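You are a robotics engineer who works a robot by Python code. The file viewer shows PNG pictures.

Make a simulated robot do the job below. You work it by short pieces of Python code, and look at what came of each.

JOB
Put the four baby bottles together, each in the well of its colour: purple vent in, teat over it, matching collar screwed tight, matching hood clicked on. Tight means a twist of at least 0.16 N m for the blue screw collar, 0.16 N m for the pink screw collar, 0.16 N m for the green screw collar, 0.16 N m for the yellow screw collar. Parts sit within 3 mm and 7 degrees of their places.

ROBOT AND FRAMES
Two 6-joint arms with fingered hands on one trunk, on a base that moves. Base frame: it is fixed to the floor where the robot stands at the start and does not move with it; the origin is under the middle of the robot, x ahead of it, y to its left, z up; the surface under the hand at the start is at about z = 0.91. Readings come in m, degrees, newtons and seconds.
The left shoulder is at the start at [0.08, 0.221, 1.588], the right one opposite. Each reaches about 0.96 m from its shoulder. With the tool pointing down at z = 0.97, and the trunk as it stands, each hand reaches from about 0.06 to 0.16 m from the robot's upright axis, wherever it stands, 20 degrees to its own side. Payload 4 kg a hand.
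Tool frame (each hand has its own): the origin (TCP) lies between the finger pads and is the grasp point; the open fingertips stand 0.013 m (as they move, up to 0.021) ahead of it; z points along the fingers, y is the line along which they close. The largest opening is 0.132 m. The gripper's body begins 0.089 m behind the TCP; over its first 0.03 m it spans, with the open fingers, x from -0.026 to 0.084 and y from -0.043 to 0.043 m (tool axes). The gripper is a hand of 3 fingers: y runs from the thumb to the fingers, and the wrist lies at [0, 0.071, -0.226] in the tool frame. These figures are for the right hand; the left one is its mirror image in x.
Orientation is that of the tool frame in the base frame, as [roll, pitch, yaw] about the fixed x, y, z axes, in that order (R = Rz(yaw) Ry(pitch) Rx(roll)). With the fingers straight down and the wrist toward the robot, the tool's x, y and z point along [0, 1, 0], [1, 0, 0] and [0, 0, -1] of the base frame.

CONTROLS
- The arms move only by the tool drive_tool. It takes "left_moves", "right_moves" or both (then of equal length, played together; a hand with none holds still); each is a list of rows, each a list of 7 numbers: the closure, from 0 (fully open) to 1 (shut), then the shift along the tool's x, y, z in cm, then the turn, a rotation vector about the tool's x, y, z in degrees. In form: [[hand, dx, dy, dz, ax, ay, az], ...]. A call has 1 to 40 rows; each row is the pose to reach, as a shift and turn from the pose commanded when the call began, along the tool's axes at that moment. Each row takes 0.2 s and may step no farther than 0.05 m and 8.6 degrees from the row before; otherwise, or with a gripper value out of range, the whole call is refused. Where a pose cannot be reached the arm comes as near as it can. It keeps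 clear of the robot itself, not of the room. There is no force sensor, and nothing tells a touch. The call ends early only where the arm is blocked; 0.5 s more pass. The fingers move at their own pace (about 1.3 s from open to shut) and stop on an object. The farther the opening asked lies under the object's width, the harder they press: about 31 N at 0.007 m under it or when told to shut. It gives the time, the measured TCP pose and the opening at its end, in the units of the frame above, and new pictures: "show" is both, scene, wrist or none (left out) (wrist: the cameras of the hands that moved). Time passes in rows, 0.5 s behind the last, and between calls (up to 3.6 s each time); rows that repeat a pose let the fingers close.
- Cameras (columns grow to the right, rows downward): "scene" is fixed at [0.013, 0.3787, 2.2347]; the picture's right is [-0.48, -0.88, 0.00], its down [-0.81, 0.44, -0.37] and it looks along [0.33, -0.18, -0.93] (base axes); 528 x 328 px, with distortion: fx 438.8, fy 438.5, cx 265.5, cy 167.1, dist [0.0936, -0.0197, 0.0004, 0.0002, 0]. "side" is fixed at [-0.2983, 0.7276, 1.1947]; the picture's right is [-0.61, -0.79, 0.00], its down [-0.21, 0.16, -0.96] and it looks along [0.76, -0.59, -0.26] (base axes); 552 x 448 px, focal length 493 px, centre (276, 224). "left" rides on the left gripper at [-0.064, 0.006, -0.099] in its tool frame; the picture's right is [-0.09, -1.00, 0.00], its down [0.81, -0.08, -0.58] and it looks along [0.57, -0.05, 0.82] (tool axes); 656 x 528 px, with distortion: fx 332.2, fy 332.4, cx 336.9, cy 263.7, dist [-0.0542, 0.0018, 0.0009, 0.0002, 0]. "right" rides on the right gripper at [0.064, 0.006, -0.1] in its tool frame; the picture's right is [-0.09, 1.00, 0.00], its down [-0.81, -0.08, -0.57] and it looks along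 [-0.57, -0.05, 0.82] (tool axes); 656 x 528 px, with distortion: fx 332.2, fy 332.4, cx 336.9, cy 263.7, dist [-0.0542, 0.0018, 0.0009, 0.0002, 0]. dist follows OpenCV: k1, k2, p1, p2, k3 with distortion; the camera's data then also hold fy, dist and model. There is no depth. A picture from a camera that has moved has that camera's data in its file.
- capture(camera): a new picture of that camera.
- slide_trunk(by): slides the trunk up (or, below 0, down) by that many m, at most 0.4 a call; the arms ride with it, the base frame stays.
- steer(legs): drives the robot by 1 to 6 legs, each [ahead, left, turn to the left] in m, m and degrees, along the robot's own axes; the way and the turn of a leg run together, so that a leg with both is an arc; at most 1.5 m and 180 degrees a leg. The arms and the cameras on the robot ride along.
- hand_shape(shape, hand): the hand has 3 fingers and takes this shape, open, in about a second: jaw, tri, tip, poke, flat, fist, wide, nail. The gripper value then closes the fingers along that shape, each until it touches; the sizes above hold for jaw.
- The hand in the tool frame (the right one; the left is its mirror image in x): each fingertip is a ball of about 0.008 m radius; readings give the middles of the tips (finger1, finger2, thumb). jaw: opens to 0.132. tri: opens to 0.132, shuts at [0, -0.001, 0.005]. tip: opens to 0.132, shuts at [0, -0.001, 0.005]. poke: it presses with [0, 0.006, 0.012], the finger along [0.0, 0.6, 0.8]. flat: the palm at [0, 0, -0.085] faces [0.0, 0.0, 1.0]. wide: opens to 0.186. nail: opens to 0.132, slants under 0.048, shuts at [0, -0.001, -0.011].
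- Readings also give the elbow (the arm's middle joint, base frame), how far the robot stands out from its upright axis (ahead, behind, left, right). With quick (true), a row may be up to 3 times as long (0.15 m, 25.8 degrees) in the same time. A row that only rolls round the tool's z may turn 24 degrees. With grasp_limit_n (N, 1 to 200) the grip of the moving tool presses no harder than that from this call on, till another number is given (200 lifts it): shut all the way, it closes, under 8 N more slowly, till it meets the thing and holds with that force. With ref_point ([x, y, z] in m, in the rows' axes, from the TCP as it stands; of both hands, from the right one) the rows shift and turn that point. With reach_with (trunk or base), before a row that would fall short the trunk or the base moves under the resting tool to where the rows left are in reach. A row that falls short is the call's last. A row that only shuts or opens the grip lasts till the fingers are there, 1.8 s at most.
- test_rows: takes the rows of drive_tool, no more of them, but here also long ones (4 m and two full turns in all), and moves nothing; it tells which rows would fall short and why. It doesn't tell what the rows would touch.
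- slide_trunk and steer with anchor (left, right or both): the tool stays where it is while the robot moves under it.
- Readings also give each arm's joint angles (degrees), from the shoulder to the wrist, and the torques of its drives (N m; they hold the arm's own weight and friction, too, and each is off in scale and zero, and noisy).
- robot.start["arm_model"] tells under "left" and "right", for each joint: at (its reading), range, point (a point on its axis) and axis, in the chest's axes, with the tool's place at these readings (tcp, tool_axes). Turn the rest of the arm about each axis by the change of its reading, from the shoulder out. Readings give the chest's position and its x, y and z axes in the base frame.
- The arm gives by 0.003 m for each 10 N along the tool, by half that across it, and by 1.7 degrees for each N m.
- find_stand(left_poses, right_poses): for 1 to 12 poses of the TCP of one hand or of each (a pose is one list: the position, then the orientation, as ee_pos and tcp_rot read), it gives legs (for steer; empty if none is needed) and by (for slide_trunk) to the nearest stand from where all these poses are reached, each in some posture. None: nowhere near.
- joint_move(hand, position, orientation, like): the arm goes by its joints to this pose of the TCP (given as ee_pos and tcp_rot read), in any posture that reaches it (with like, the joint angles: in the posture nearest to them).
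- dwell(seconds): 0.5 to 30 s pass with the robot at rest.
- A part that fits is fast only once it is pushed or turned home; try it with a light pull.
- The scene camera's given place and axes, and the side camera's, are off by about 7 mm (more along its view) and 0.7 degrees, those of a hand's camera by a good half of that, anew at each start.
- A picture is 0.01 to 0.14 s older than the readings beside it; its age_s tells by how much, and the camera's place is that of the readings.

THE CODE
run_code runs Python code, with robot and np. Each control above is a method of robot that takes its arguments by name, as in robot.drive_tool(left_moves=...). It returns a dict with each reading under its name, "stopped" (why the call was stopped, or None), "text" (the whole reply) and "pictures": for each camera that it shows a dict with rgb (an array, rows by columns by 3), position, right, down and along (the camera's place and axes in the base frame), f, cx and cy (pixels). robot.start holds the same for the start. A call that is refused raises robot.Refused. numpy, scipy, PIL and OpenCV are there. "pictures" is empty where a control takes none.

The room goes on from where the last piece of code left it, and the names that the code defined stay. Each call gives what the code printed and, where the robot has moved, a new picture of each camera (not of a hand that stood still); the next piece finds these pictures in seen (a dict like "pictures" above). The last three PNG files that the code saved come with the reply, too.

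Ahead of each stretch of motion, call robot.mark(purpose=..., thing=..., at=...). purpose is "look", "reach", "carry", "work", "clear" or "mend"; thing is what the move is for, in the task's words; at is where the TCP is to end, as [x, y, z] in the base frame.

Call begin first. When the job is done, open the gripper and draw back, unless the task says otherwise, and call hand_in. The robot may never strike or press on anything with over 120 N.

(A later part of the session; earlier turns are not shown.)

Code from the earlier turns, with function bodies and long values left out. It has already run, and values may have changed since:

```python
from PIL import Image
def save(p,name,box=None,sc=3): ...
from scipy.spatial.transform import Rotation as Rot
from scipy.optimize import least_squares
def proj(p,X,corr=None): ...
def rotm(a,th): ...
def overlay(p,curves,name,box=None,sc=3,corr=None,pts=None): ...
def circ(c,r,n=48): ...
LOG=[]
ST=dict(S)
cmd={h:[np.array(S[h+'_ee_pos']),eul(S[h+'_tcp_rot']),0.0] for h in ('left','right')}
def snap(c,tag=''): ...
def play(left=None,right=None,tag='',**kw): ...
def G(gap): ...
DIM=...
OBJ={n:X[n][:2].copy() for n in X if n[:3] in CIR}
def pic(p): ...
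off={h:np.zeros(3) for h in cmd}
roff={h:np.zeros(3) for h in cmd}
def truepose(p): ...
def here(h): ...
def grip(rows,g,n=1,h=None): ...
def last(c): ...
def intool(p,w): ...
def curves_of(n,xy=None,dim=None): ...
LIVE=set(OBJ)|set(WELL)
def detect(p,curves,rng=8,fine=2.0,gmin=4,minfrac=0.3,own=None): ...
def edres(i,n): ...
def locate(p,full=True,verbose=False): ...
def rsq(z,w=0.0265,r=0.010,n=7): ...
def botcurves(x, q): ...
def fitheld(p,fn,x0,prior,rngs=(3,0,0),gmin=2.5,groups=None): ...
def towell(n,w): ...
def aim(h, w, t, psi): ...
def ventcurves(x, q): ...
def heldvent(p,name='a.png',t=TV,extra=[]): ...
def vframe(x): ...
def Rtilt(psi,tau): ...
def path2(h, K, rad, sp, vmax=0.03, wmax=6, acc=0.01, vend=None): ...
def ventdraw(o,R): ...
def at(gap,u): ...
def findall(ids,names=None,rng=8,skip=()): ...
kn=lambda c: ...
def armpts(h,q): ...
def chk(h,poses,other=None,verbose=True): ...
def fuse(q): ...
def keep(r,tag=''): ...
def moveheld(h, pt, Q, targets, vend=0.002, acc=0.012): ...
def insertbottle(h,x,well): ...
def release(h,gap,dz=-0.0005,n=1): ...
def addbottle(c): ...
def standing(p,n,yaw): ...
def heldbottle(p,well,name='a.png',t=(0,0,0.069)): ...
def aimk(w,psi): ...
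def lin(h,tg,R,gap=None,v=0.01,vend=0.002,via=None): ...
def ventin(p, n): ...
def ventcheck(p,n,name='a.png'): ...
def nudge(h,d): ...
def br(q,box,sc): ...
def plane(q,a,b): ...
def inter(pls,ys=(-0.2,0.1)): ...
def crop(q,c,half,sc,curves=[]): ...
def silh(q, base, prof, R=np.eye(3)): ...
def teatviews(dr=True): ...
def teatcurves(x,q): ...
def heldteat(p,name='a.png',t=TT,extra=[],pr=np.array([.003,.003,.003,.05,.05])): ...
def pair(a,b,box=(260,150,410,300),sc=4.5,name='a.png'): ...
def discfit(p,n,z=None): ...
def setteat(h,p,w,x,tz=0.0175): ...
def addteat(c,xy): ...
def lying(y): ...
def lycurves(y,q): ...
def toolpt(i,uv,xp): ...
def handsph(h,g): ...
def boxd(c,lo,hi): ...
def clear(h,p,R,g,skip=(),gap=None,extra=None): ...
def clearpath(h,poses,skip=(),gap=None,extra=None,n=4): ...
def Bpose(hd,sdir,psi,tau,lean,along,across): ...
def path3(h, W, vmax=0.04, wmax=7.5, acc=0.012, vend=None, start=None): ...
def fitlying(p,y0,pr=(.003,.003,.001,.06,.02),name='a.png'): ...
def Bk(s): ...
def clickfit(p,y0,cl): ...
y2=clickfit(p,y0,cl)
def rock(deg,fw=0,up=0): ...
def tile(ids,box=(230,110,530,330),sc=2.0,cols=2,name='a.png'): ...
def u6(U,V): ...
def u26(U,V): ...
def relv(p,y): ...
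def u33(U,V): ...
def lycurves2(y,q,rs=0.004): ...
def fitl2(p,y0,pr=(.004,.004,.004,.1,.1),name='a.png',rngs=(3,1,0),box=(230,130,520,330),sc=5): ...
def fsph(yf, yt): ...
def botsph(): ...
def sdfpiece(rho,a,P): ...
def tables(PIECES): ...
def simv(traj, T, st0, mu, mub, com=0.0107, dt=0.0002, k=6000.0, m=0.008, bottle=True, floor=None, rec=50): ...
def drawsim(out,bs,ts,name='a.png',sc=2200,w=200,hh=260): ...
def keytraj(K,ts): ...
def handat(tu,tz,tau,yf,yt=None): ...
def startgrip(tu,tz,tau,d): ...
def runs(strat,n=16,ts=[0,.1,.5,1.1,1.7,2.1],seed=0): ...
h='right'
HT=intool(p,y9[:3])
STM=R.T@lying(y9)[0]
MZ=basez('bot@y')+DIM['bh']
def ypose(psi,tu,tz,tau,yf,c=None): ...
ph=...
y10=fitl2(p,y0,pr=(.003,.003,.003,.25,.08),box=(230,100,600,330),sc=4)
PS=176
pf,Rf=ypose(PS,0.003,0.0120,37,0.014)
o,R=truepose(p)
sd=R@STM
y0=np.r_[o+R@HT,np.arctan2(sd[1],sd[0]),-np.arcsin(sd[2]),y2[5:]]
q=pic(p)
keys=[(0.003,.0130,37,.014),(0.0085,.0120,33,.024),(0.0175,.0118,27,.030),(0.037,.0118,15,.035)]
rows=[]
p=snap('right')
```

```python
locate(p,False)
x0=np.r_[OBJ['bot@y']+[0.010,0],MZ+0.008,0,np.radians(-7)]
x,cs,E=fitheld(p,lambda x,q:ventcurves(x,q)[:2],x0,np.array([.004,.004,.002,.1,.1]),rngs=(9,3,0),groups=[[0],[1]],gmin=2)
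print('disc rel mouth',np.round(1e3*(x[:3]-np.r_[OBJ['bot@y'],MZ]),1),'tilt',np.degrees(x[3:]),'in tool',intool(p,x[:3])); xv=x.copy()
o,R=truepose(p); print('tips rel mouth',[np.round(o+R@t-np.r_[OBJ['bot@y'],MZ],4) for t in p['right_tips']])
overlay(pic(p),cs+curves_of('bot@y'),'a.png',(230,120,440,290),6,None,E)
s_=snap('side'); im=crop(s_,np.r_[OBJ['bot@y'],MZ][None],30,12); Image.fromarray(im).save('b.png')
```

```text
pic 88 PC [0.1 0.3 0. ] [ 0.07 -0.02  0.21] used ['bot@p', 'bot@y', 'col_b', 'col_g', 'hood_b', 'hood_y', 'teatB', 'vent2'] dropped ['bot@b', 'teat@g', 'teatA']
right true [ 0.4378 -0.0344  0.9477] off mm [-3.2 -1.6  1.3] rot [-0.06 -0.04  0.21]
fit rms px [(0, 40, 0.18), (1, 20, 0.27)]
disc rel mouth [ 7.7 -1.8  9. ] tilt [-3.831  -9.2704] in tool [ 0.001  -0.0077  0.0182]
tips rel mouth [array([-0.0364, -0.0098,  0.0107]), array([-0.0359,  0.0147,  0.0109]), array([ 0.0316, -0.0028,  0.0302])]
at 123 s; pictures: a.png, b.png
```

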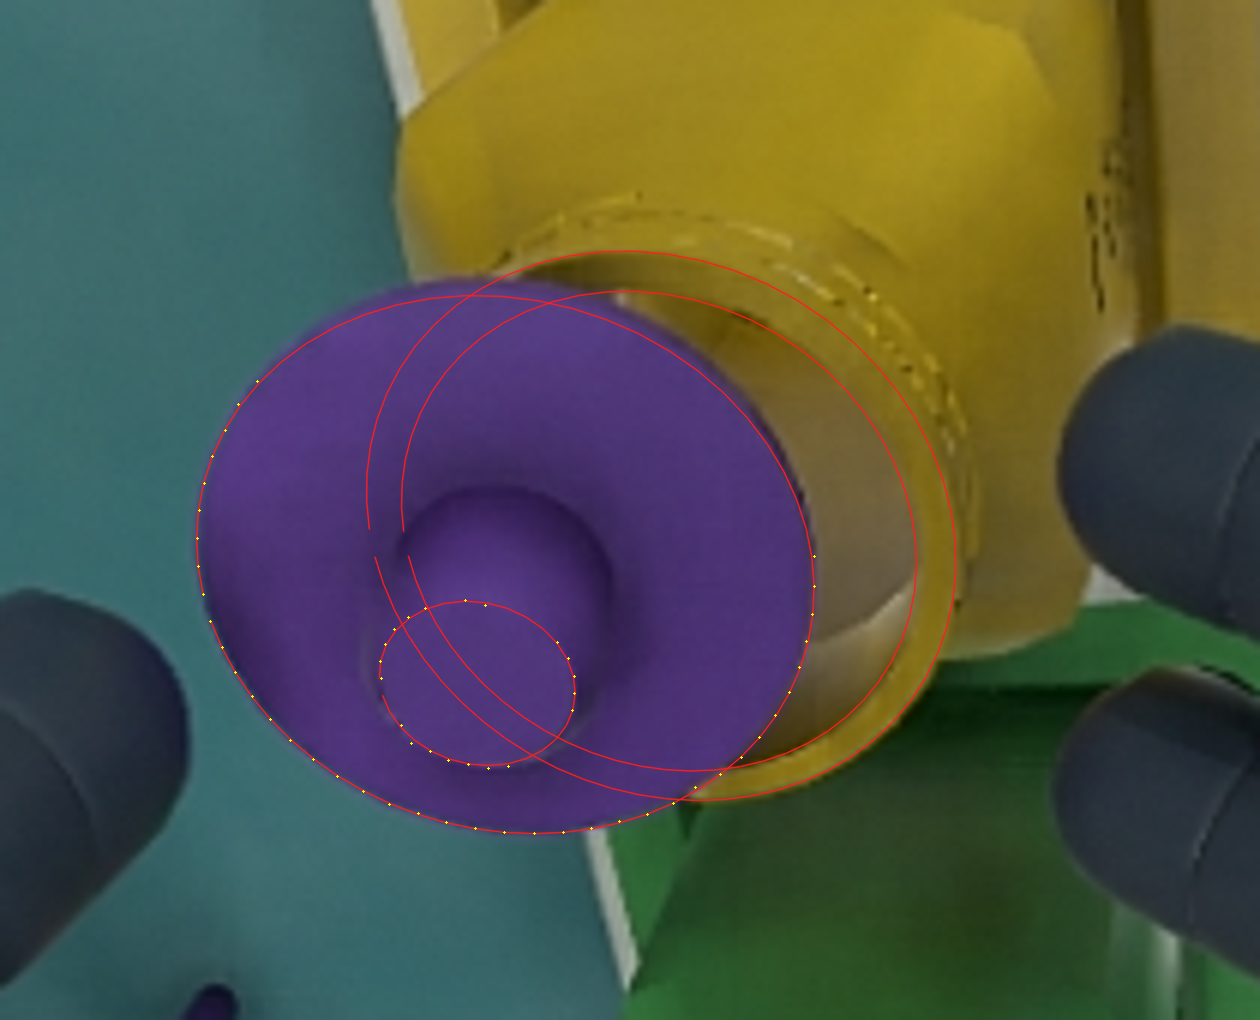

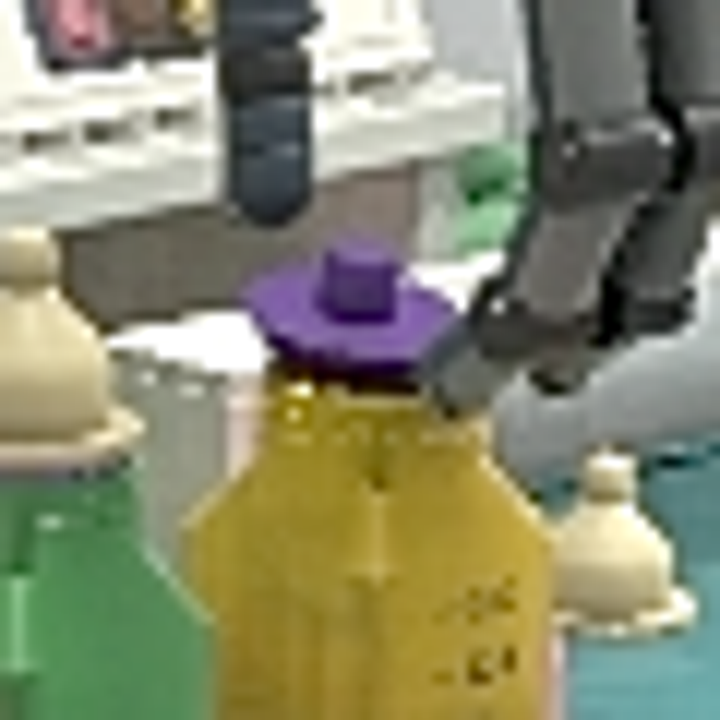

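```python
K=[];S0=[];M=[];MB=[];lab=[]
for tz in (0.0105,0.0125,0.015):
  for te in (0.030,0.0275):
    for mu,mb in ((.6,.3),(1.,.3),(1.,.6),(1.2,.8)):
        k0=[0,tz+0.004,0,0.040,0.041]; k1=[0,tz+0.004,0,te-0.001,te]; K.append([k0,k0,k1,k1,k0,k0]); S0.append([-0.0079,0.0085,np.radians(-9)]); M.append(mu); MB.append(mb); lab.append((tz,te,mu,mb))
out=simv(keytraj(K,[0,.3,.9,1.1,1.4,1.6]),1.6,np.array(S0),np.array(M),np.array(MB))
for l,s0,s in zip(lab,out[5][0],out[-1][0]): print(l,np.round(s0[:2]*1e3,1),'->',np.round(s[:2]*1e3,1),round(np.degrees(s[2]),1))
drawsim(out,[2,10,18],[5,10,12,14,16,18,21,32])
```

```text
(0.0105, 0.03, 0.6, 0.3) [-7.4  7.6] -> [0.6 2. ] -0.0
(0.0105, 0.03, 1.0, 0.3) [-7.4  7.6] -> [0.6 2. ] -0.0
(0.0105, 0.03, 1.0, 0.6) [-7.7  7.7] -> [-1.9  4.2] -9.7
(0.0105, 0.03, 1.2, 0.8) [-7.8  7.7] -> [-2.   4.2] -11.2
(0.0105, 0.0275, 0.6, 0.3) [-7.4  7.6] -> [-0.1  2. ] 0.0
(0.0105, 0.0275, 1.0, 0.3) [-7.4  7.6] -> [-0.1  2. ] 0.0
(0.0105, 0.0275, 1.0, 0.6) [-7.7  7.7] -> [0.5 2. ] -0.0
(0.0105, 0.0275, 1.2, 0.8) [-7.8  7.7] -> [-2.   4.2] -11.2
(0.0125, 0.03, 0.6, 0.3) [-7.4  7.6] -> [0.7 2. ] -0.0
(0.0125, 0.03, 1.0, 0.3) [-7.4  7.6] -> [0.1 2. ] -0.0
(0.0125, 0.03, 1.0, 0.6) [-7.7  7.7] -> [-1.9  4.2] -9.7
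(0.0125, 0.03, 1.2, 0.8) [-7.8  7.7] -> [-2.   4.2] -11.2
(0.0125, 0.0275, 0.6, 0.3) [-7.4  7.6] -> [-0.1  2. ] 0.0
(0.0125, 0.0275, 1.0, 0.3) [-7.4  7.6] -> [-0.2  2. ] 0.0
(0.0125, 0.0275, 1.0, 0.6) [-7.7  7.7] -> [-0.5  2. ] 0.0
(0.0125, 0.0275, 1.2, 0.8) [-7.8  7.7] -> [-2.   4.2] -11.1
(0.015, 0.03, 0.6, 0.3) [-7.4  7.6] -> [-0.  2.] 0.0
(0.015, 0.03, 1.0, 0.3) [-7.4  7.6] -> [0.2 2. ] -0.0
(0.015, 0.03, 1.0, 0.6) [-7.7  7.7] -> [-1.9  4.2] -10.0
(0.015, 0.03, 1.2, 0.8) [-7.8  7.7] -> [-2.   4.2] -11.3
(0.015, 0.0275, 0.6, 0.3) [-7.4  7.6] -> [-0.1  2. ] 0.0
(0.015, 0.0275, 1.0, 0.3) [-7.4  7.6] -> [-0.1  2. ] 0.0
(0.015, 0.0275, 1.0, 0.6) [-7.7  7.7] -> [-1.9  4.2] -9.8
(0.015, 0.0275, 1.2, 0.8) [-7.8  7.7] -> [-2.   4.2] -11.2
at 123 s; pictures: a.png
```

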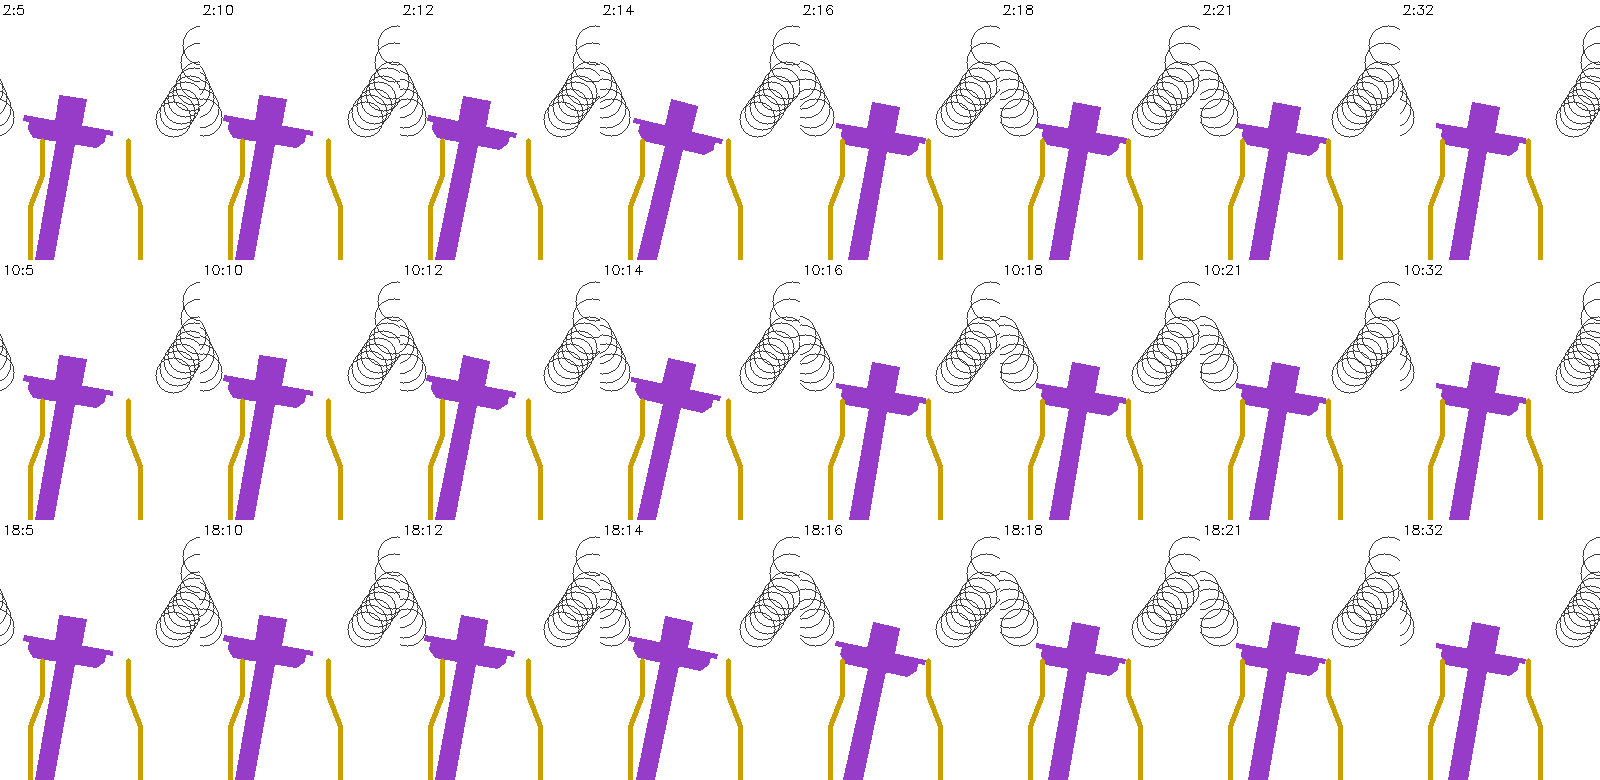

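```python
tg=np.r_[OBJ['bot@y']+[0,-0.0003],MZ+0.016]
o=here(h)
rows=path3(h,[(tg+[0,0,0.005],Rtilt(173,8),G(0.065),0.003,0.02),(tg,Rtilt(170,0),G(0.065),0,0.01)],acc=0.02)
for ps in rows:
    gp=0.132*(1-ps[2]); c0=np.r_[OBJ['bot@y'],MZ]; print(np.round(ps[0]+off[h]+ps[1]@[0,0.008+gp/2,0.005]-c0,4),np.round(ps[0]+off[h]+ps[1]@[0,-0.009-gp/2,0.004]-c0,4))
for gp in (0.054,0.046,0.040,0.035): rows=grip(rows,G(gp))
chk(h,rows)
robot.mark(purpose='mend',thing='purple vent',at=[float(v) for v in tg])
r=play(right=rows,tag='nudge',show='wrist')
p=snap('right'); locate(p,False)
x0=np.r_[OBJ['bot@y'],MZ+0.002,0,0]
x,cs,E=fitheld(p,lambda x,q:ventcurves(x,q)[:2],x0,np.array([.003,.003,.002,.1,.1]),rngs=(7,3,0),groups=[[0],[1]],gmin=2)
print('disc rel mouth',np.round(1e3*(x[:3]-np.r_[OBJ['bot@y'],MZ]),1),'tilt',np.degrees(x[3:]))
o,R=truepose(p); print('tips rel mouth',[np.round(o+R@t-np.r_[OBJ['bot@y'],MZ],4) for t in p['right_tips']])
overlay(pic(p),cs+curves_of('bot@y'),'a.png',(230,120,440,290),6,None,E)
s_=snap('side'); im=crop(s_,np.r_[OBJ['bot@y'],MZ][None],30,12); Image.fromarray(im).save('b.png')
```

```text
[-0.0375  0.003   0.0106] [ 0.0341 -0.0034  0.0282]
[-0.0383  0.0037  0.0104] [ 0.0375 -0.0044  0.0256]
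[-0.0388  0.0044  0.0104] [ 0.0396 -0.0052  0.0233]
[-0.0393  0.005   0.0105] [ 0.0408 -0.0059  0.0207]
[-0.0395  0.0057  0.0107] [ 0.0412 -0.0065  0.018 ]
[-0.0397  0.0061  0.0108] [ 0.0411 -0.0069  0.0158]
[-0.0398  0.0065  0.0109] [ 0.041  -0.0073  0.0137]
[-0.0399  0.0069  0.011 ] [ 0.0408 -0.0077  0.012 ]
right 12 rows; joint margin 37 at 7 arm gap 0.22 q end [ -34.   -3.    0.  105.  -28.  -73. -135.]
right pos [ 0.4422 -0.0349  0.9392] psi 170.00 err mm [-3.2 -1.7  1.4] deg [ 0.14 -0.08  0.21] gap 0.0347 q [-34.1, -4.6, 0.0, 106.9, -27.8, -73.1, -134.5] tq [-0.74, 7.91, 0.96, 7.24, -0.22, 0.51, 0.02]
pic 91 PC [-0.4 -0.3  0.4] [ 0.03  0.02 -0.  ] used ['bot@p', 'col_b', 'col_g', 'hood_b', 'hood_p', 'hood_y', 'teat@g', 'teatA', 'vent2'] dropped ['bot@b', 'bot@y']
right true [ 0.4419 -0.0347  0.94  ] off mm [-3.5 -1.6  2.2] rot [ 0.12 -0.08  0.18]
fit rms px [(0, 16, 0.23), (1, 13, 0.2)]
disc rel mouth [-3.9 -3.5 10.8] tilt [-6.6617  1.9397]
tips rel mouth [array([-0.0272, -0.0075,  0.0117]), array([-0.0241,  0.0161,  0.0116]), array([ 0.026 , -0.0049,  0.0127])]
at 127 s; pictures: scene, right, side, a.png, b.png
```

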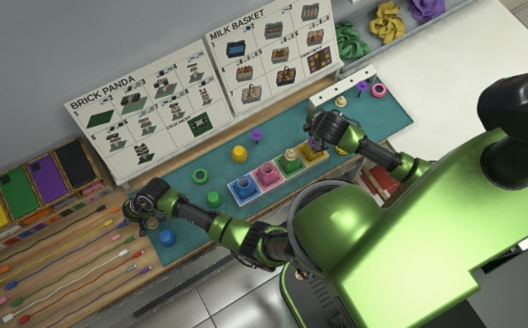

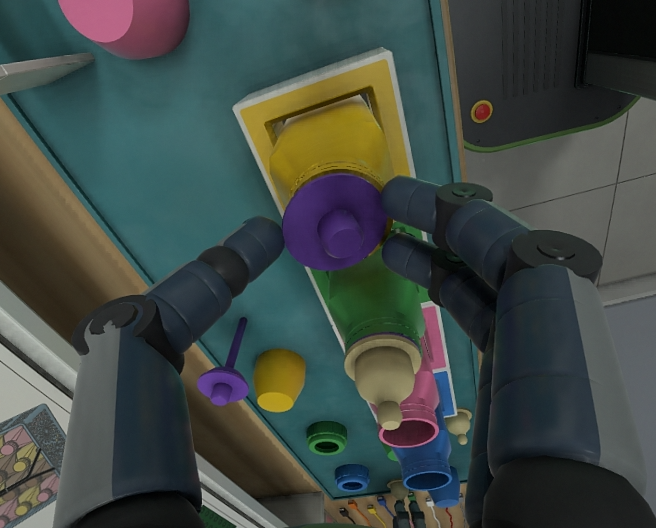

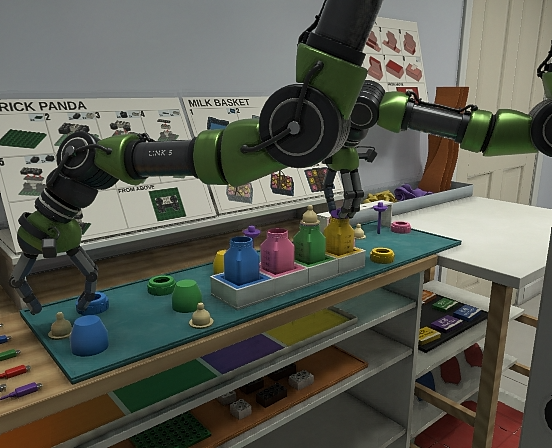

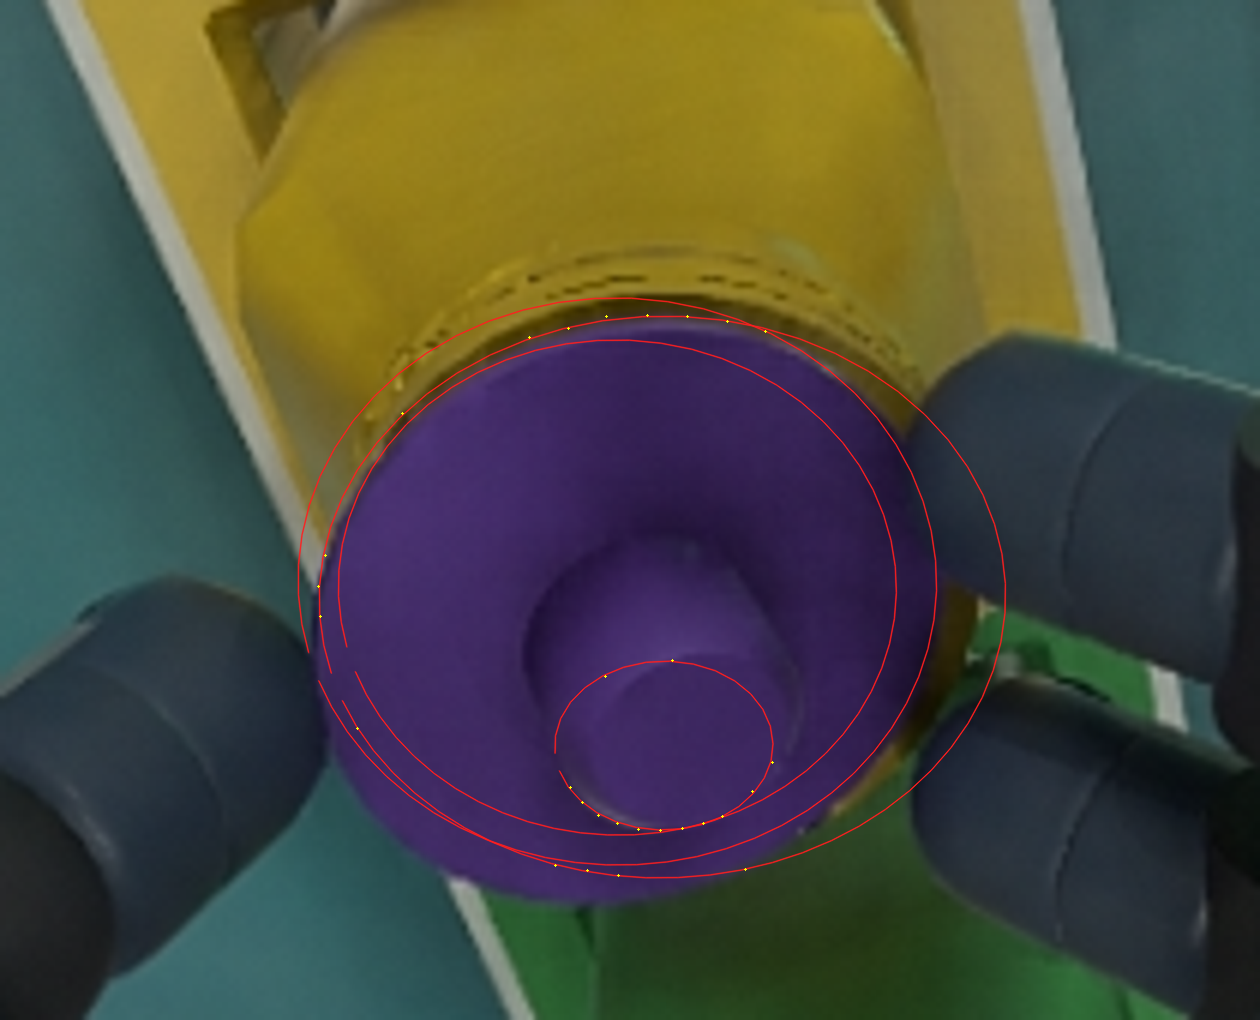

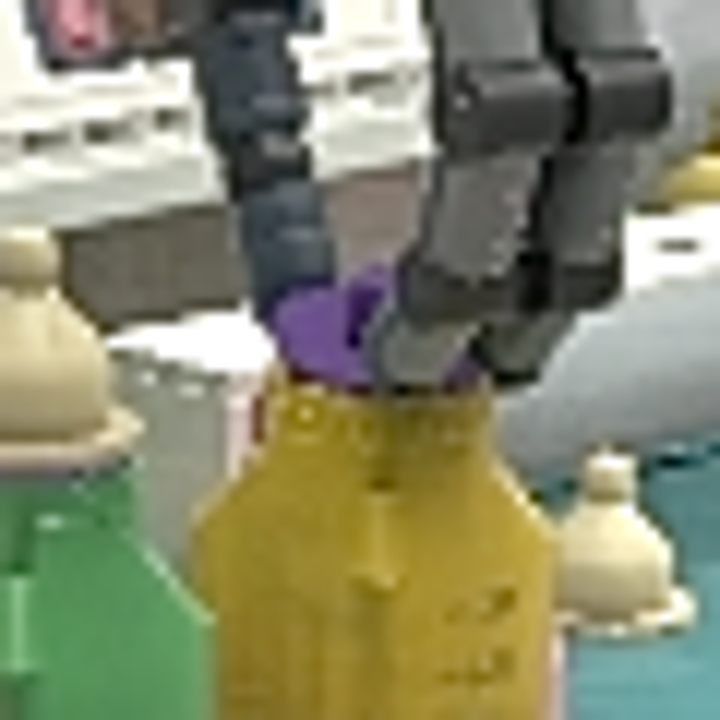

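```python
def u6b(U,V): return np.array([230+(U+.5)/6-.5,120+(V+.5)/6-.5])
def clickdisc(p,x0,top,knob,pr=np.array([.005,.005,.005,.3,.3])):
    q=pic(p)
    def f(x):
        R=vframe(x); T=lambda a:np.array(a)@R.T+x[:3]; r=[]
        c=proj(q,T(circ([0,0,0],DIM['vr'],700))); r+=[np.linalg.norm(c-u,axis=1).min() for u in top]
        c=proj(q,T(circ([0,0,0.0123],0.006,300))); r+=[np.linalg.norm(c-u,axis=1).min() for u in knob]
        return np.r_[r,0.3*(x-x0)/pr]
    o=least_squares(f,x0,x_scale=pr/5); print(np.round(o.fun,1)); return o.x
x0=np.r_[OBJ['bot@y'],MZ+0.008,0,np.radians(-18)]
x=clickdisc(p,x0,[u6b(*a) for a in [(316,660),(330,540),(340,755),(430,868),(580,903),(720,880),(830,812),(905,730),(943,620),(400,430),(520,355),(650,332),(780,350),(880,420)]],[u6b(*a) for a in [(590,740),(620,690),(700,655),(780,690),(790,750),(740,815),(670,830),(605,795)]])
print('disc rel mouth',np.round(1e3*(x[:3]-np.r_[OBJ['bot@y'],MZ]),1),'tilt',np.degrees(x[3:]))
R=vframe(x); T=lambda a:np.array(a)@R.T+x[:3]
q=pic(p); q=dict(q,rgb=np.clip((q['rgb']/255.)**0.7*320,0,255).astype(np.uint8))
overlay(q,[T(circ([0,0,0],DIM['vr'])),T(circ([0,0,0.0123],0.006)),T(circ([0,0,0],0.0072))]+curves_of('bot@y')[1:],'a.png',(230,120,440,290),6);
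print(T([[0,0,-0.075]])-np.r_[OBJ['bot@y'],MZ])
```

```text
[ 0.8  0.9  1.2  0.6  0.5  0.1  0.3  0.4  0.   1.7  0.7  0.8  0.6  1.1  0.1  0.1  0.3  0.2  0.8  0.9  0.   0.6 -0.1 -0.  -0.1 -0.1  0.1]
disc rel mouth [-1.6 -0.4  6.2] tilt [ -3.7911 -13.2875]
[[ 0.0156 -0.0054 -0.0666]]
at 127 s; pictures: a.png
```

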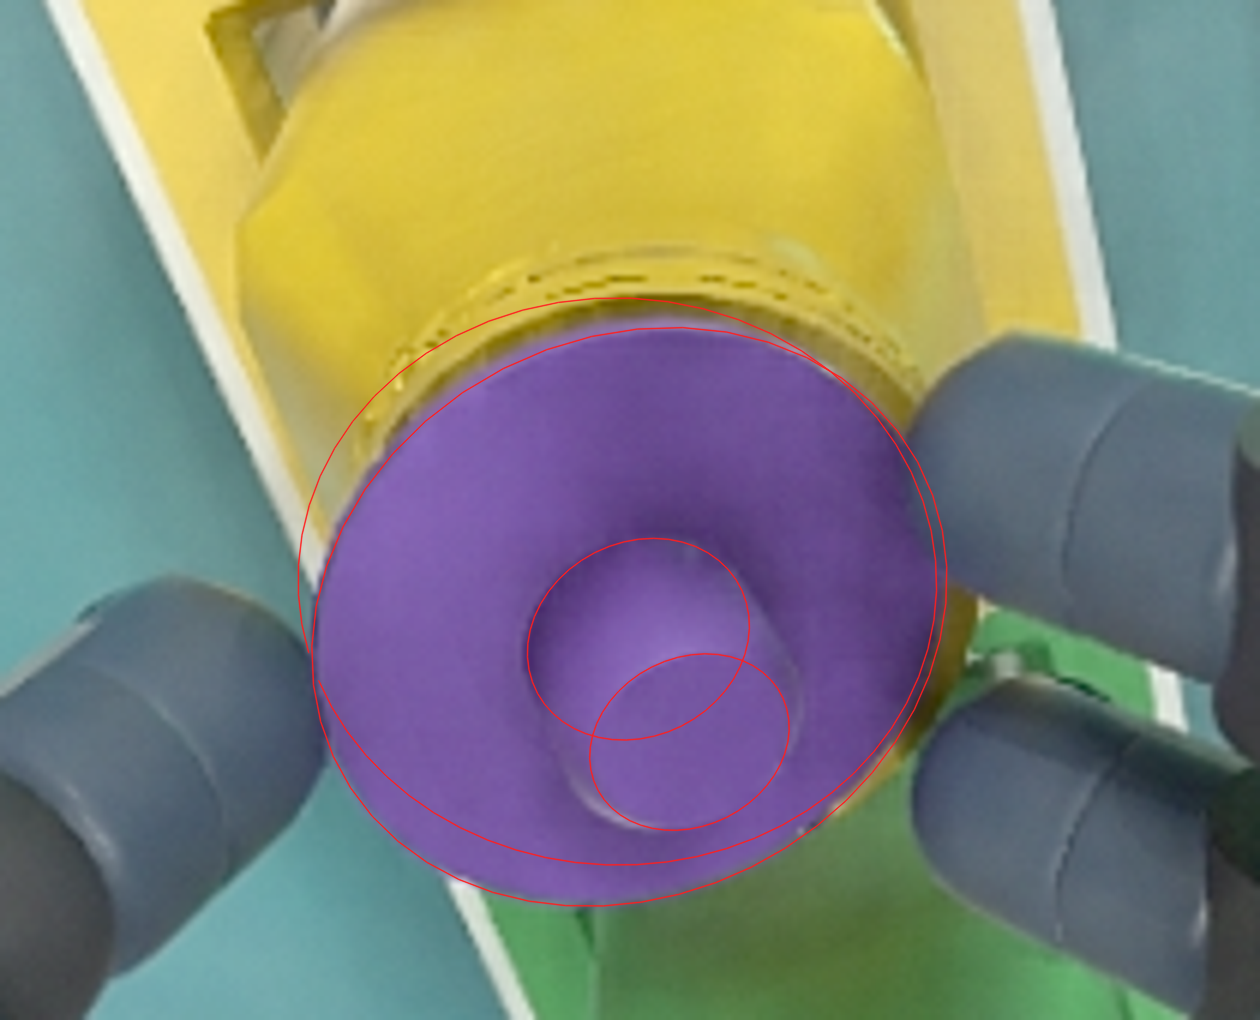

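```python
p0,R0,g0=cmd[h]; piv=p0+R0@[0,0.0255,0.005]
def tl(a,dx=0): 
    R1=R0@rotm([1,0,0],np.radians(a)); return piv-R1@[0,0.0255,0.005]+[dx,0,0],R1
rows=[(*tl(-2.5),g0),(*tl(-5.0),g0),(*tl(-6),G(0.040)),(*tl(-6),G(0.046)),(*tl(-4),G(0.052))]
robot.mark(purpose='mend',thing='purple vent',at=[float(v) for v in rows[-1][0]+off[h]])
r=play(right=rows,tag='nudge2',show='wrist')
p=snap('right'); LIVE.discard('bot@y'); locate(p,False)
x0=np.r_[OBJ['bot@y'],MZ+0.002,0,0]
x,cs,E=fitheld(p,lambda x,q:ventcurves(x,q)[:2],x0,np.array([.003,.003,.002,.1,.1]),rngs=(7,3,0),groups=[[0],[1]],gmin=2)
print('disc rel mouth',np.round(1e3*(x[:3]-np.r_[OBJ['bot@y'],MZ]),1),'tilt',np.degrees(x[3:]))
q=pic(p); q=dict(q,rgb=np.clip((q['rgb']/255.)**0.7*320,0,255).astype(np.uint8))
overlay(q,cs,'a.png',(230,120,440,290),6,None,E)
s_=snap('side'); im=crop(s_,np.r_[OBJ['bot@y'],MZ][None],30,12); Image.fromarray(im).save('b.png')
```

```text
right pos [ 0.4421 -0.035   0.9364] psi 169.99 err mm [-3.6 -1.8  0.4] deg [-0.12  0.17  0.21] gap 0.0511 q [-32.4, -2.6, 0.0, 105.2, -24.1, -75.6, -137.1] tq [-1.03, 8.91, 1.45, 7.75, -0.24, 0.71, 0.23]
pic 94 PC [ 0.3 -0.3  0.4] [ 0.07  0.01 -0.  ] used ['bot@p', 'col_b', 'col_g', 'hood_b', 'hood_p', 'hood_y', 'teat@g', 'teatA', 'teatB', 'vent2'] dropped ['bot@b']
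right true [ 0.4421 -0.0349  0.9376] off mm [-3.6 -1.7  1.6] rot [0.01 0.13 0.18]
fit rms px [(0, 28, 0.32), (1, 16, 0.65)]
disc rel mouth [ 0.4 -3.4 10.2] tilt [-6.5455 -5.0701]
at 129 s; pictures: scene, right, side, a.png, b.png
```

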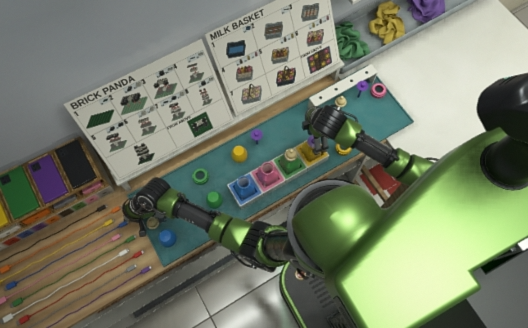

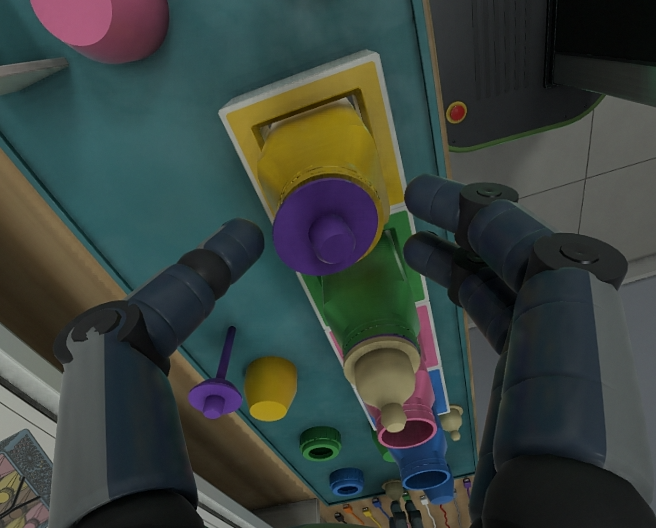

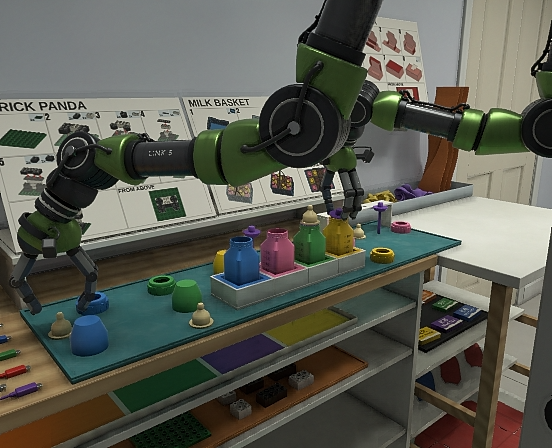

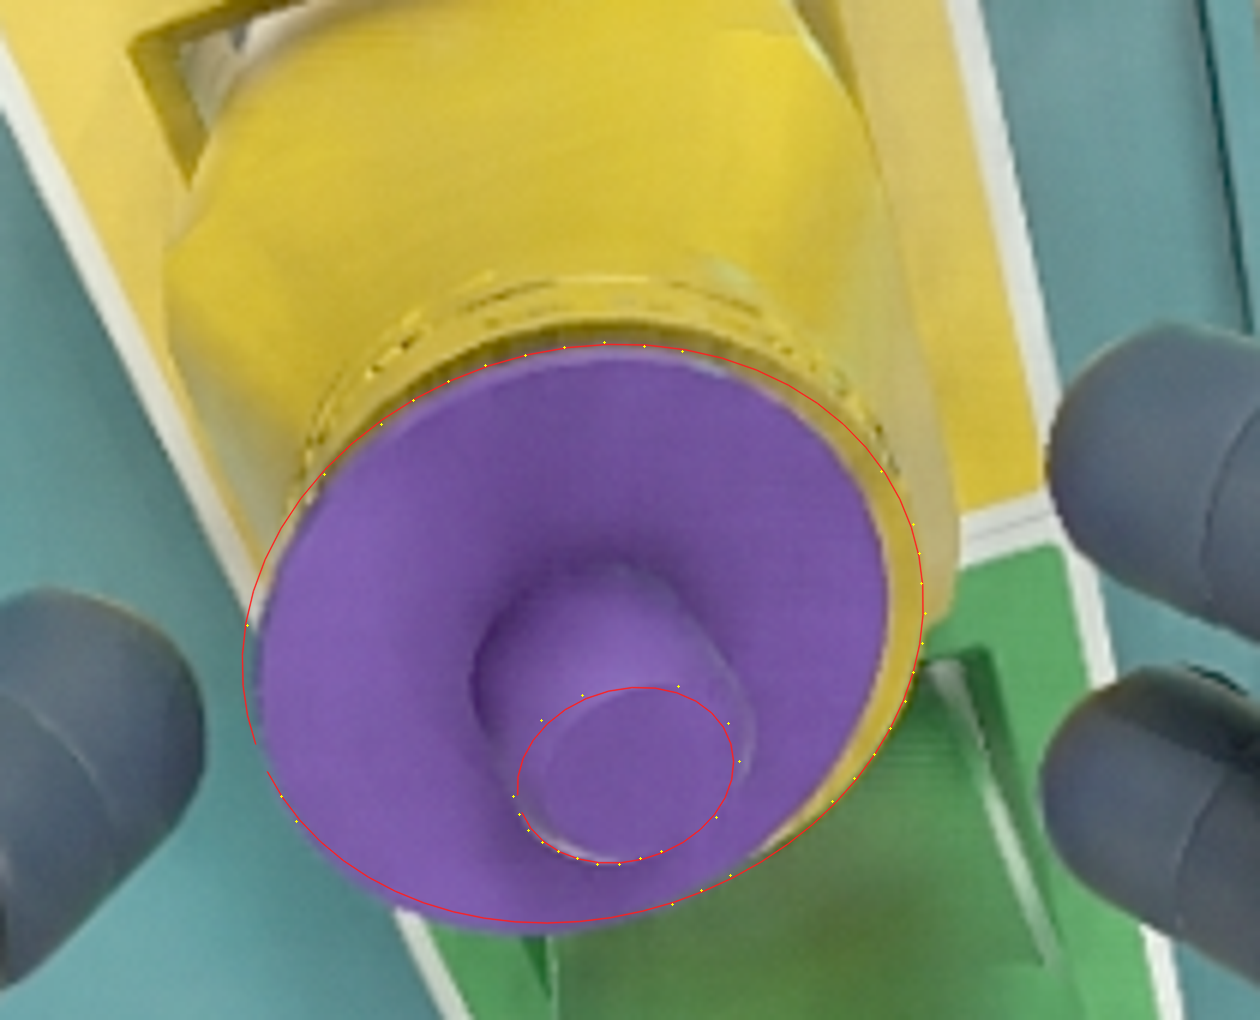

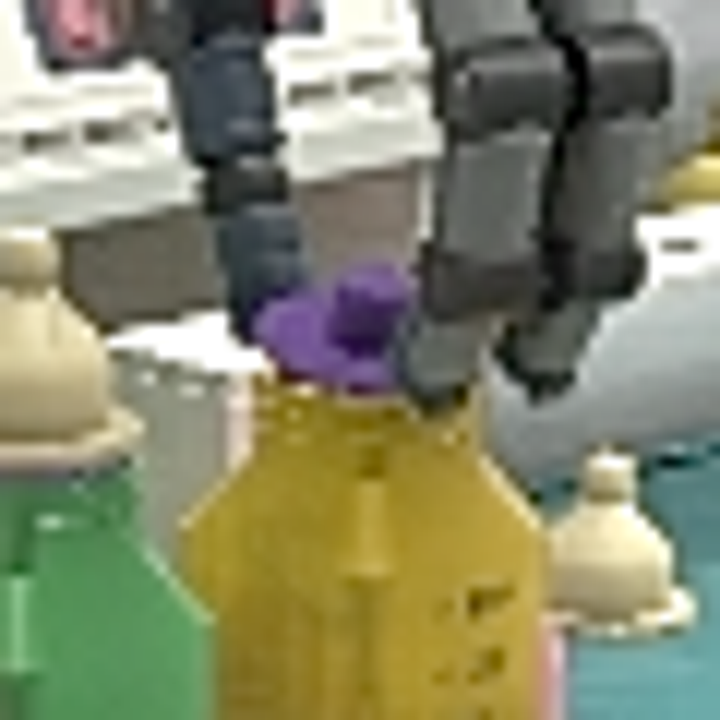

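```python
x0=np.r_[OBJ['bot@y']+[0.002,0],MZ+0.006,np.radians(-4),np.radians(-14)]
x=clickdisc(p,x0,[u6b(*a) for a in [(260,690),(280,560),(290,810),(390,902),(530,935),(670,908),(755,855),(840,765),(886,630),(870,490),(790,400),(620,360),(470,393),(350,470)]],[u6b(*a) for a in [(535,780),(565,725),(640,690),(715,705),(742,770),(700,840),(620,863),(555,835)]])
x,cs,E=fitheld(p,lambda x,q:ventcurves(x,q)[:1],x,np.array([.001,.001,.001,.02,.02]),rngs=(0,0),groups=[[0]],gmin=2); xv=x.copy()
q=pic(p); rim=[u6b(*a) for a in [(922,600),(910,690),(875,755),(830,803),(910,520),(880,465),(780,372),(690,332),(600,319),(500,333),(420,370)]]
o_=least_squares(lambda y:[np.linalg.norm(proj(q,circ([y[0],y[1],MZ],DIM['bro'],800))-u,axis=1).min() for u in rim],OBJ['bot@y'],x_scale=1e-3); print(o_.x,np.round(o_.fun,1),OBJ['bot@y'])
OBJ['bot@y']=o_.x
print('disc rel mouth',np.round(1e3*(x[:3]-np.r_[OBJ['bot@y'],MZ]),1),'tilt',np.degrees(x[3:]))
R=vframe(x); T=lambda a:np.array(a)@R.T+x[:3]
q=dict(q,rgb=np.clip((q['rgb']/255.)**0.7*320,0,255).astype(np.uint8))
overlay(q,[T(circ([0,0,0],DIM['vr'])),T(circ([0,0,0.0123],0.006)),T(circ([0,0,0],0.0072))]+curves_of('bot@y'),'a.png',(230,120,440,290),6,None,E);
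```

```text
[ 0.9  0.9  0.2  0.   0.3  0.5  0.3  0.4  1.1  0.6  0.8  0.6  0.7  0.2  0.9  0.6  0.1  0.2  0.5  0.7  0.   0.1 -0.  -0.  -0.  -0.   0.1]
fit rms px [(0, 40, 0.19)]
[ 0.4423 -0.034 ] [0.1 0.6 0.5 0.1 0.1 0.6 0.9 0.3 0.4 0.8 0.7] [ 0.4422 -0.0344]
disc rel mouth [ 1.4 -0.9  5.1] tilt [ -3.0917 -11.7355]
at 129 s; pictures: a.png
```

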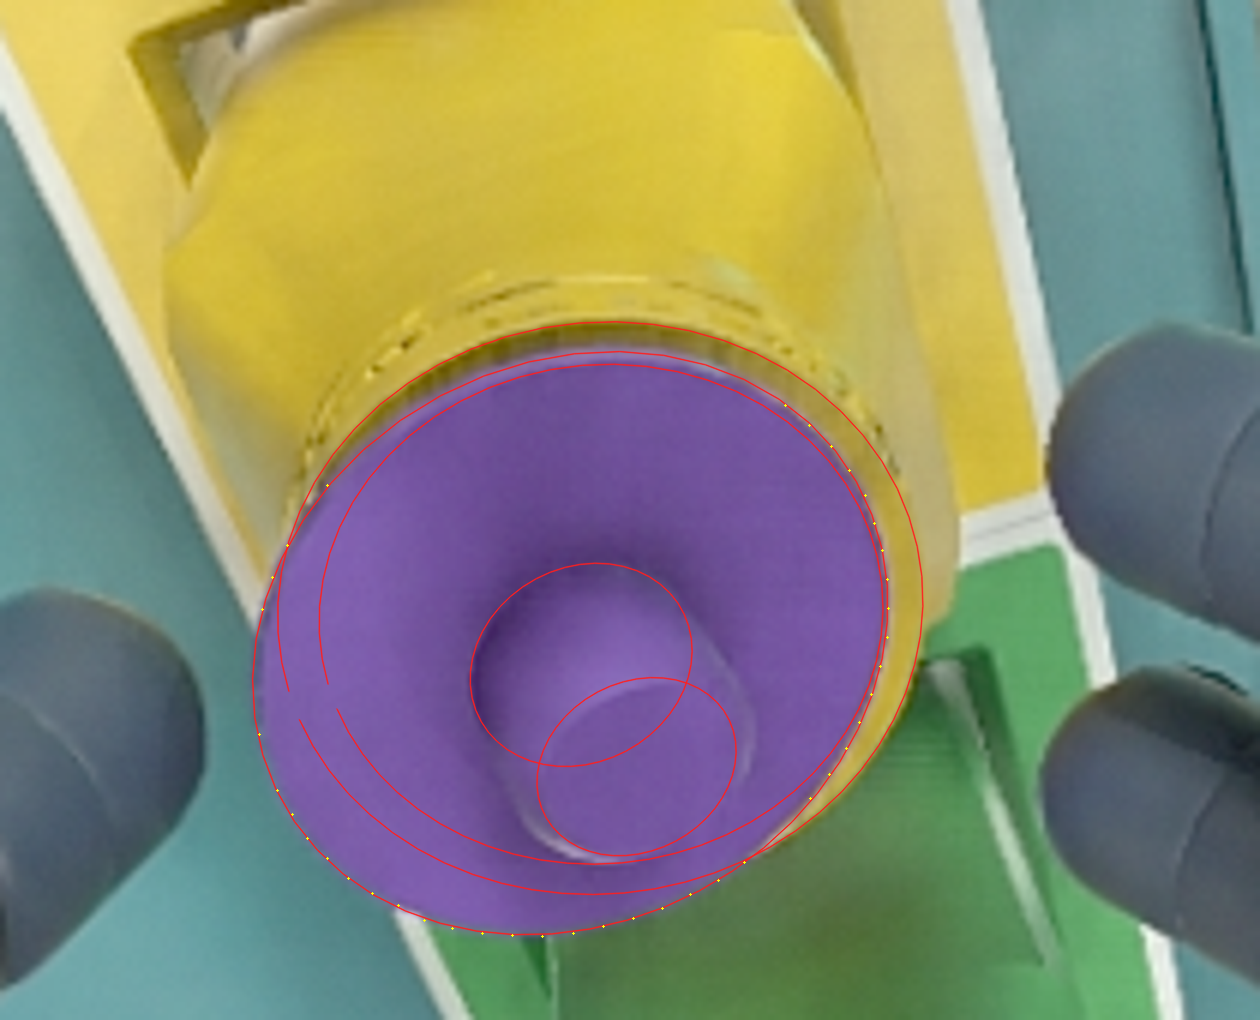

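```python
def handth(thu,thz,tau,yf,yt):
    t=np.radians(tau); return [thu+yt*np.cos(t)+0.004*np.sin(t),thz-yt*np.sin(t)+0.004*np.cos(t),t,yf,yt]
K=[];S0=[];M=[];MB=[];lab=[]
for tau0 in (-6,-9):
 for dz in (-0.0015,0,0.0015):
  for mu,mb,sq_ in ((.7,.6,0.0008),(1.,.6,0.0008),(1.,.8,0.0016)):
    tz=0.0085+dz; thu=-0.0305; D=0.0375-sq_
    a=handth(thu,tz,tau0,D/2,D/2); k0=a[:3]+[D/2+0.005,D/2+0.005]
    b=handth(thu+0.0005,tz+0.001,tau0-11,D/2,D/2); c=handth(thu+0.0012,tz-0.0035,tau0-11,D/2,D/2); e=c[:3]+[D/2+0.006,D/2+0.006]
    K.append([k0,k0,a,a,b,c,e,e]); S0.append([-0.0020,0.0043,np.radians(-11.3)]); M.append(mu); MB.append(mb); lab.append((tau0,dz,mu,mb))
out=simv(keytraj(K,[0,.2,.5,.6,1.2,1.6,1.9,2.1]),2.1,np.array(S0),np.array(M),np.array(MB))
for l,s0,s1,s in zip(lab,out[11][0],out[24][0],out[-1][0]): print(l,np.round(s0[:2]*1e3,1),round(np.degrees(s0[2])),'->',np.round(s1[:2]*1e3,1),round(np.degrees(s1[2])),'->',np.round(s[:2]*1e3,1),round(np.degrees(s[2]),1))
drawsim(out,[1,4,7],[3,11,16,20,24,31,35,42])
```

```text
(-6, -0.0015, 0.7, 0.6) [-2.3  3.8] -12 -> [-1.5  9.6] 2 -> [0.1 2. ] -0.0
(-6, -0.0015, 1.0, 0.6) [-2.4  3.8] -12 -> [-1.6  9.7] 2 -> [0.5 2. ] -0.0
(-6, -0.0015, 1.0, 0.8) [-2.7  3.8] -12 -> [-2.1  9.6] 2 -> [2.9 7. ] -2.9
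(-6, 0, 0.7, 0.6) [-2.2  4.5] -10 -> [-1.2 10.6] 5 -> [5.  7.8] 4.8
(-6, 0, 1.0, 0.6) [-2.3  4.4] -10 -> [-1.3 10.6] 5 -> [4.8 7.8] 4.4
(-6, 0, 1.0, 0.8) [-2.6  4.4] -9 -> [-1.8 10.5] 6 -> [4.2 7.6] 4.4
(-6, 0.0015, 0.7, 0.6) [-2.3  4.7] -9 -> [-0.7  2. ] 0 -> [-0.7  2. ] 0.0
(-6, 0.0015, 1.0, 0.6) [-2.4  4.5] -9 -> [-1.  11.2] 7 -> [5.6 8.5] 9.3
(-6, 0.0015, 1.0, 0.8) [-2.6  4.8] -8 -> [-1.4 11.3] 9 -> [4.9 8.6] 8.9
(-9, -0.0015, 0.7, 0.6) [-2.1  4.6] -9 -> [-1.5 11. ] 6 -> [4.5 8.4] 5.5
(-9, -0.0015, 1.0, 0.6) [-2.3  4.5] -9 -> [-1.6 10.9] 6 -> [4.4 8.5] 5.1
(-9, -0.0015, 1.0, 0.8) [-2.5  4.6] -9 -> [-2.1 10.8] 6 -> [3.7 8.2] 4.9
(-9, 0, 0.7, 0.6) [-2.3  4.8] -8 -> [-1.1 11.6] 8 -> [5.1 9.1] 8.9
(-9, 0, 1.0, 0.6) [-2.4  4.6] -9 -> [-1.2 11.3] 8 -> [4.8 8.8] 7.3
(-9, 0, 1.0, 0.8) [-2.6  4.8] -8 -> [-1.5 11.4] 9 -> [4.3 8.8] 8.3
(-9, 0.0015, 0.7, 0.6) [-2.4  5. ] -8 -> [-0.6 11.6] 11 -> [4.9 9.4] 6.2
(-9, 0.0015, 1.0, 0.6) [-2.5  4.7] -8 -> [-0.1 11.1] 14 -> [4.9 8.9] 6.8
(-9, 0.0015, 1.0, 0.8) [-2.6  4.9] -7 -> [-1.3 11.3] 11 -> [4.  9.1] 5.1
at 129 s; pictures: a.png
```

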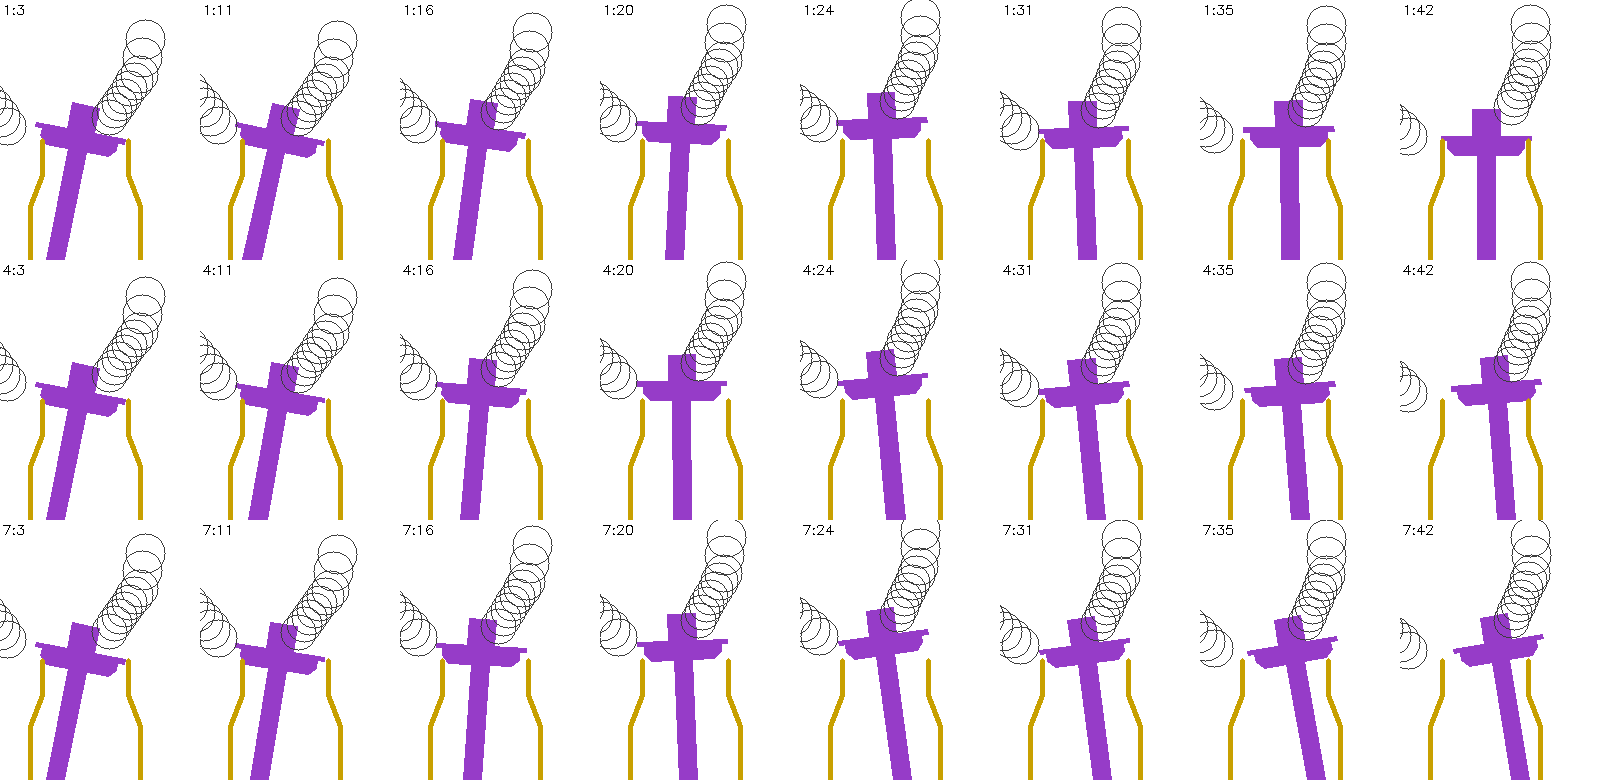

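```python
o,R=truepose(p); th=np.array(p['right_tips'][2]); c0=np.r_[OBJ['bot@y'],MZ]; print('thumb now',o+R@th-c0)
ud=np.array([np.cos(np.radians(-15)),np.sin(np.radians(-15)),0]); p0,R0,g0=cmd[h]; t0=o+R@th
rows=[(p0+(c0+ud*a+[0,0,b]-t0),R0,g0) for a,b in [(0.0340,0.014),(0.031,0.0195),(0.0258,0.021),(0.0250,0.0185),(0.0246,0.0155),(0.0240,0.0128),(0.0238,0.0120)]]
robot.mark(purpose='mend',thing='purple vent',at=[float(v) for v in rows[-1][0]+off[h]])
r=play(right=rows,tag='press',show='wrist')
p=snap('right'); locate(p,False)
o,R=truepose(p); print('thumb now',o+R@np.array(p['right_tips'][2])-c0)
x0=np.r_[OBJ['bot@y'],MZ+0.002,0,0]
q=pic(p); q=dict(q,rgb=np.clip((q['rgb']/255.)**0.7*320,0,255).astype(np.uint8))
overlay(q,ventcurves(x0,q)[:2],'a.png',(230,120,440,290),6)
s_=snap('side'); im=crop(s_,np.r_[OBJ['bot@y'],MZ][None],30,12); Image.fromarray(im).save('b.png')
```

```text
thumb now [ 0.0338 -0.0065  0.008 ]
right pos [ 0.4325 -0.0348  0.9427] psi 169.90 err mm [-2.4 -1.9  2.7] deg [-0.04  0.06  0.11] gap 0.0517 q [-33.3, -3.9, 0.0, 107.4, -24.5, -76.7, -136.6] tq [-0.06, 8.57, 1.51, 7.5, 0.08, 0.36, 0.08]
pic 97 PC [-0.4  0.   0.3] [ 0.02 -0.03  0.03] used ['bot@b', 'bot@p', 'col_b', 'col_g', 'hood_b', 'hood_p', 'hood_y', 'teat@g', 'teatB', 'vent2'] dropped ['teatA']
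right true [ 0.4319 -0.0345  0.9427] off mm [-3.  -1.6  2.7] rot [ 0.   -0.08  0.16]
thumb now [ 0.0249 -0.0065  0.0127]
at 130 s; pictures: scene, right, side, a.png, b.png
```

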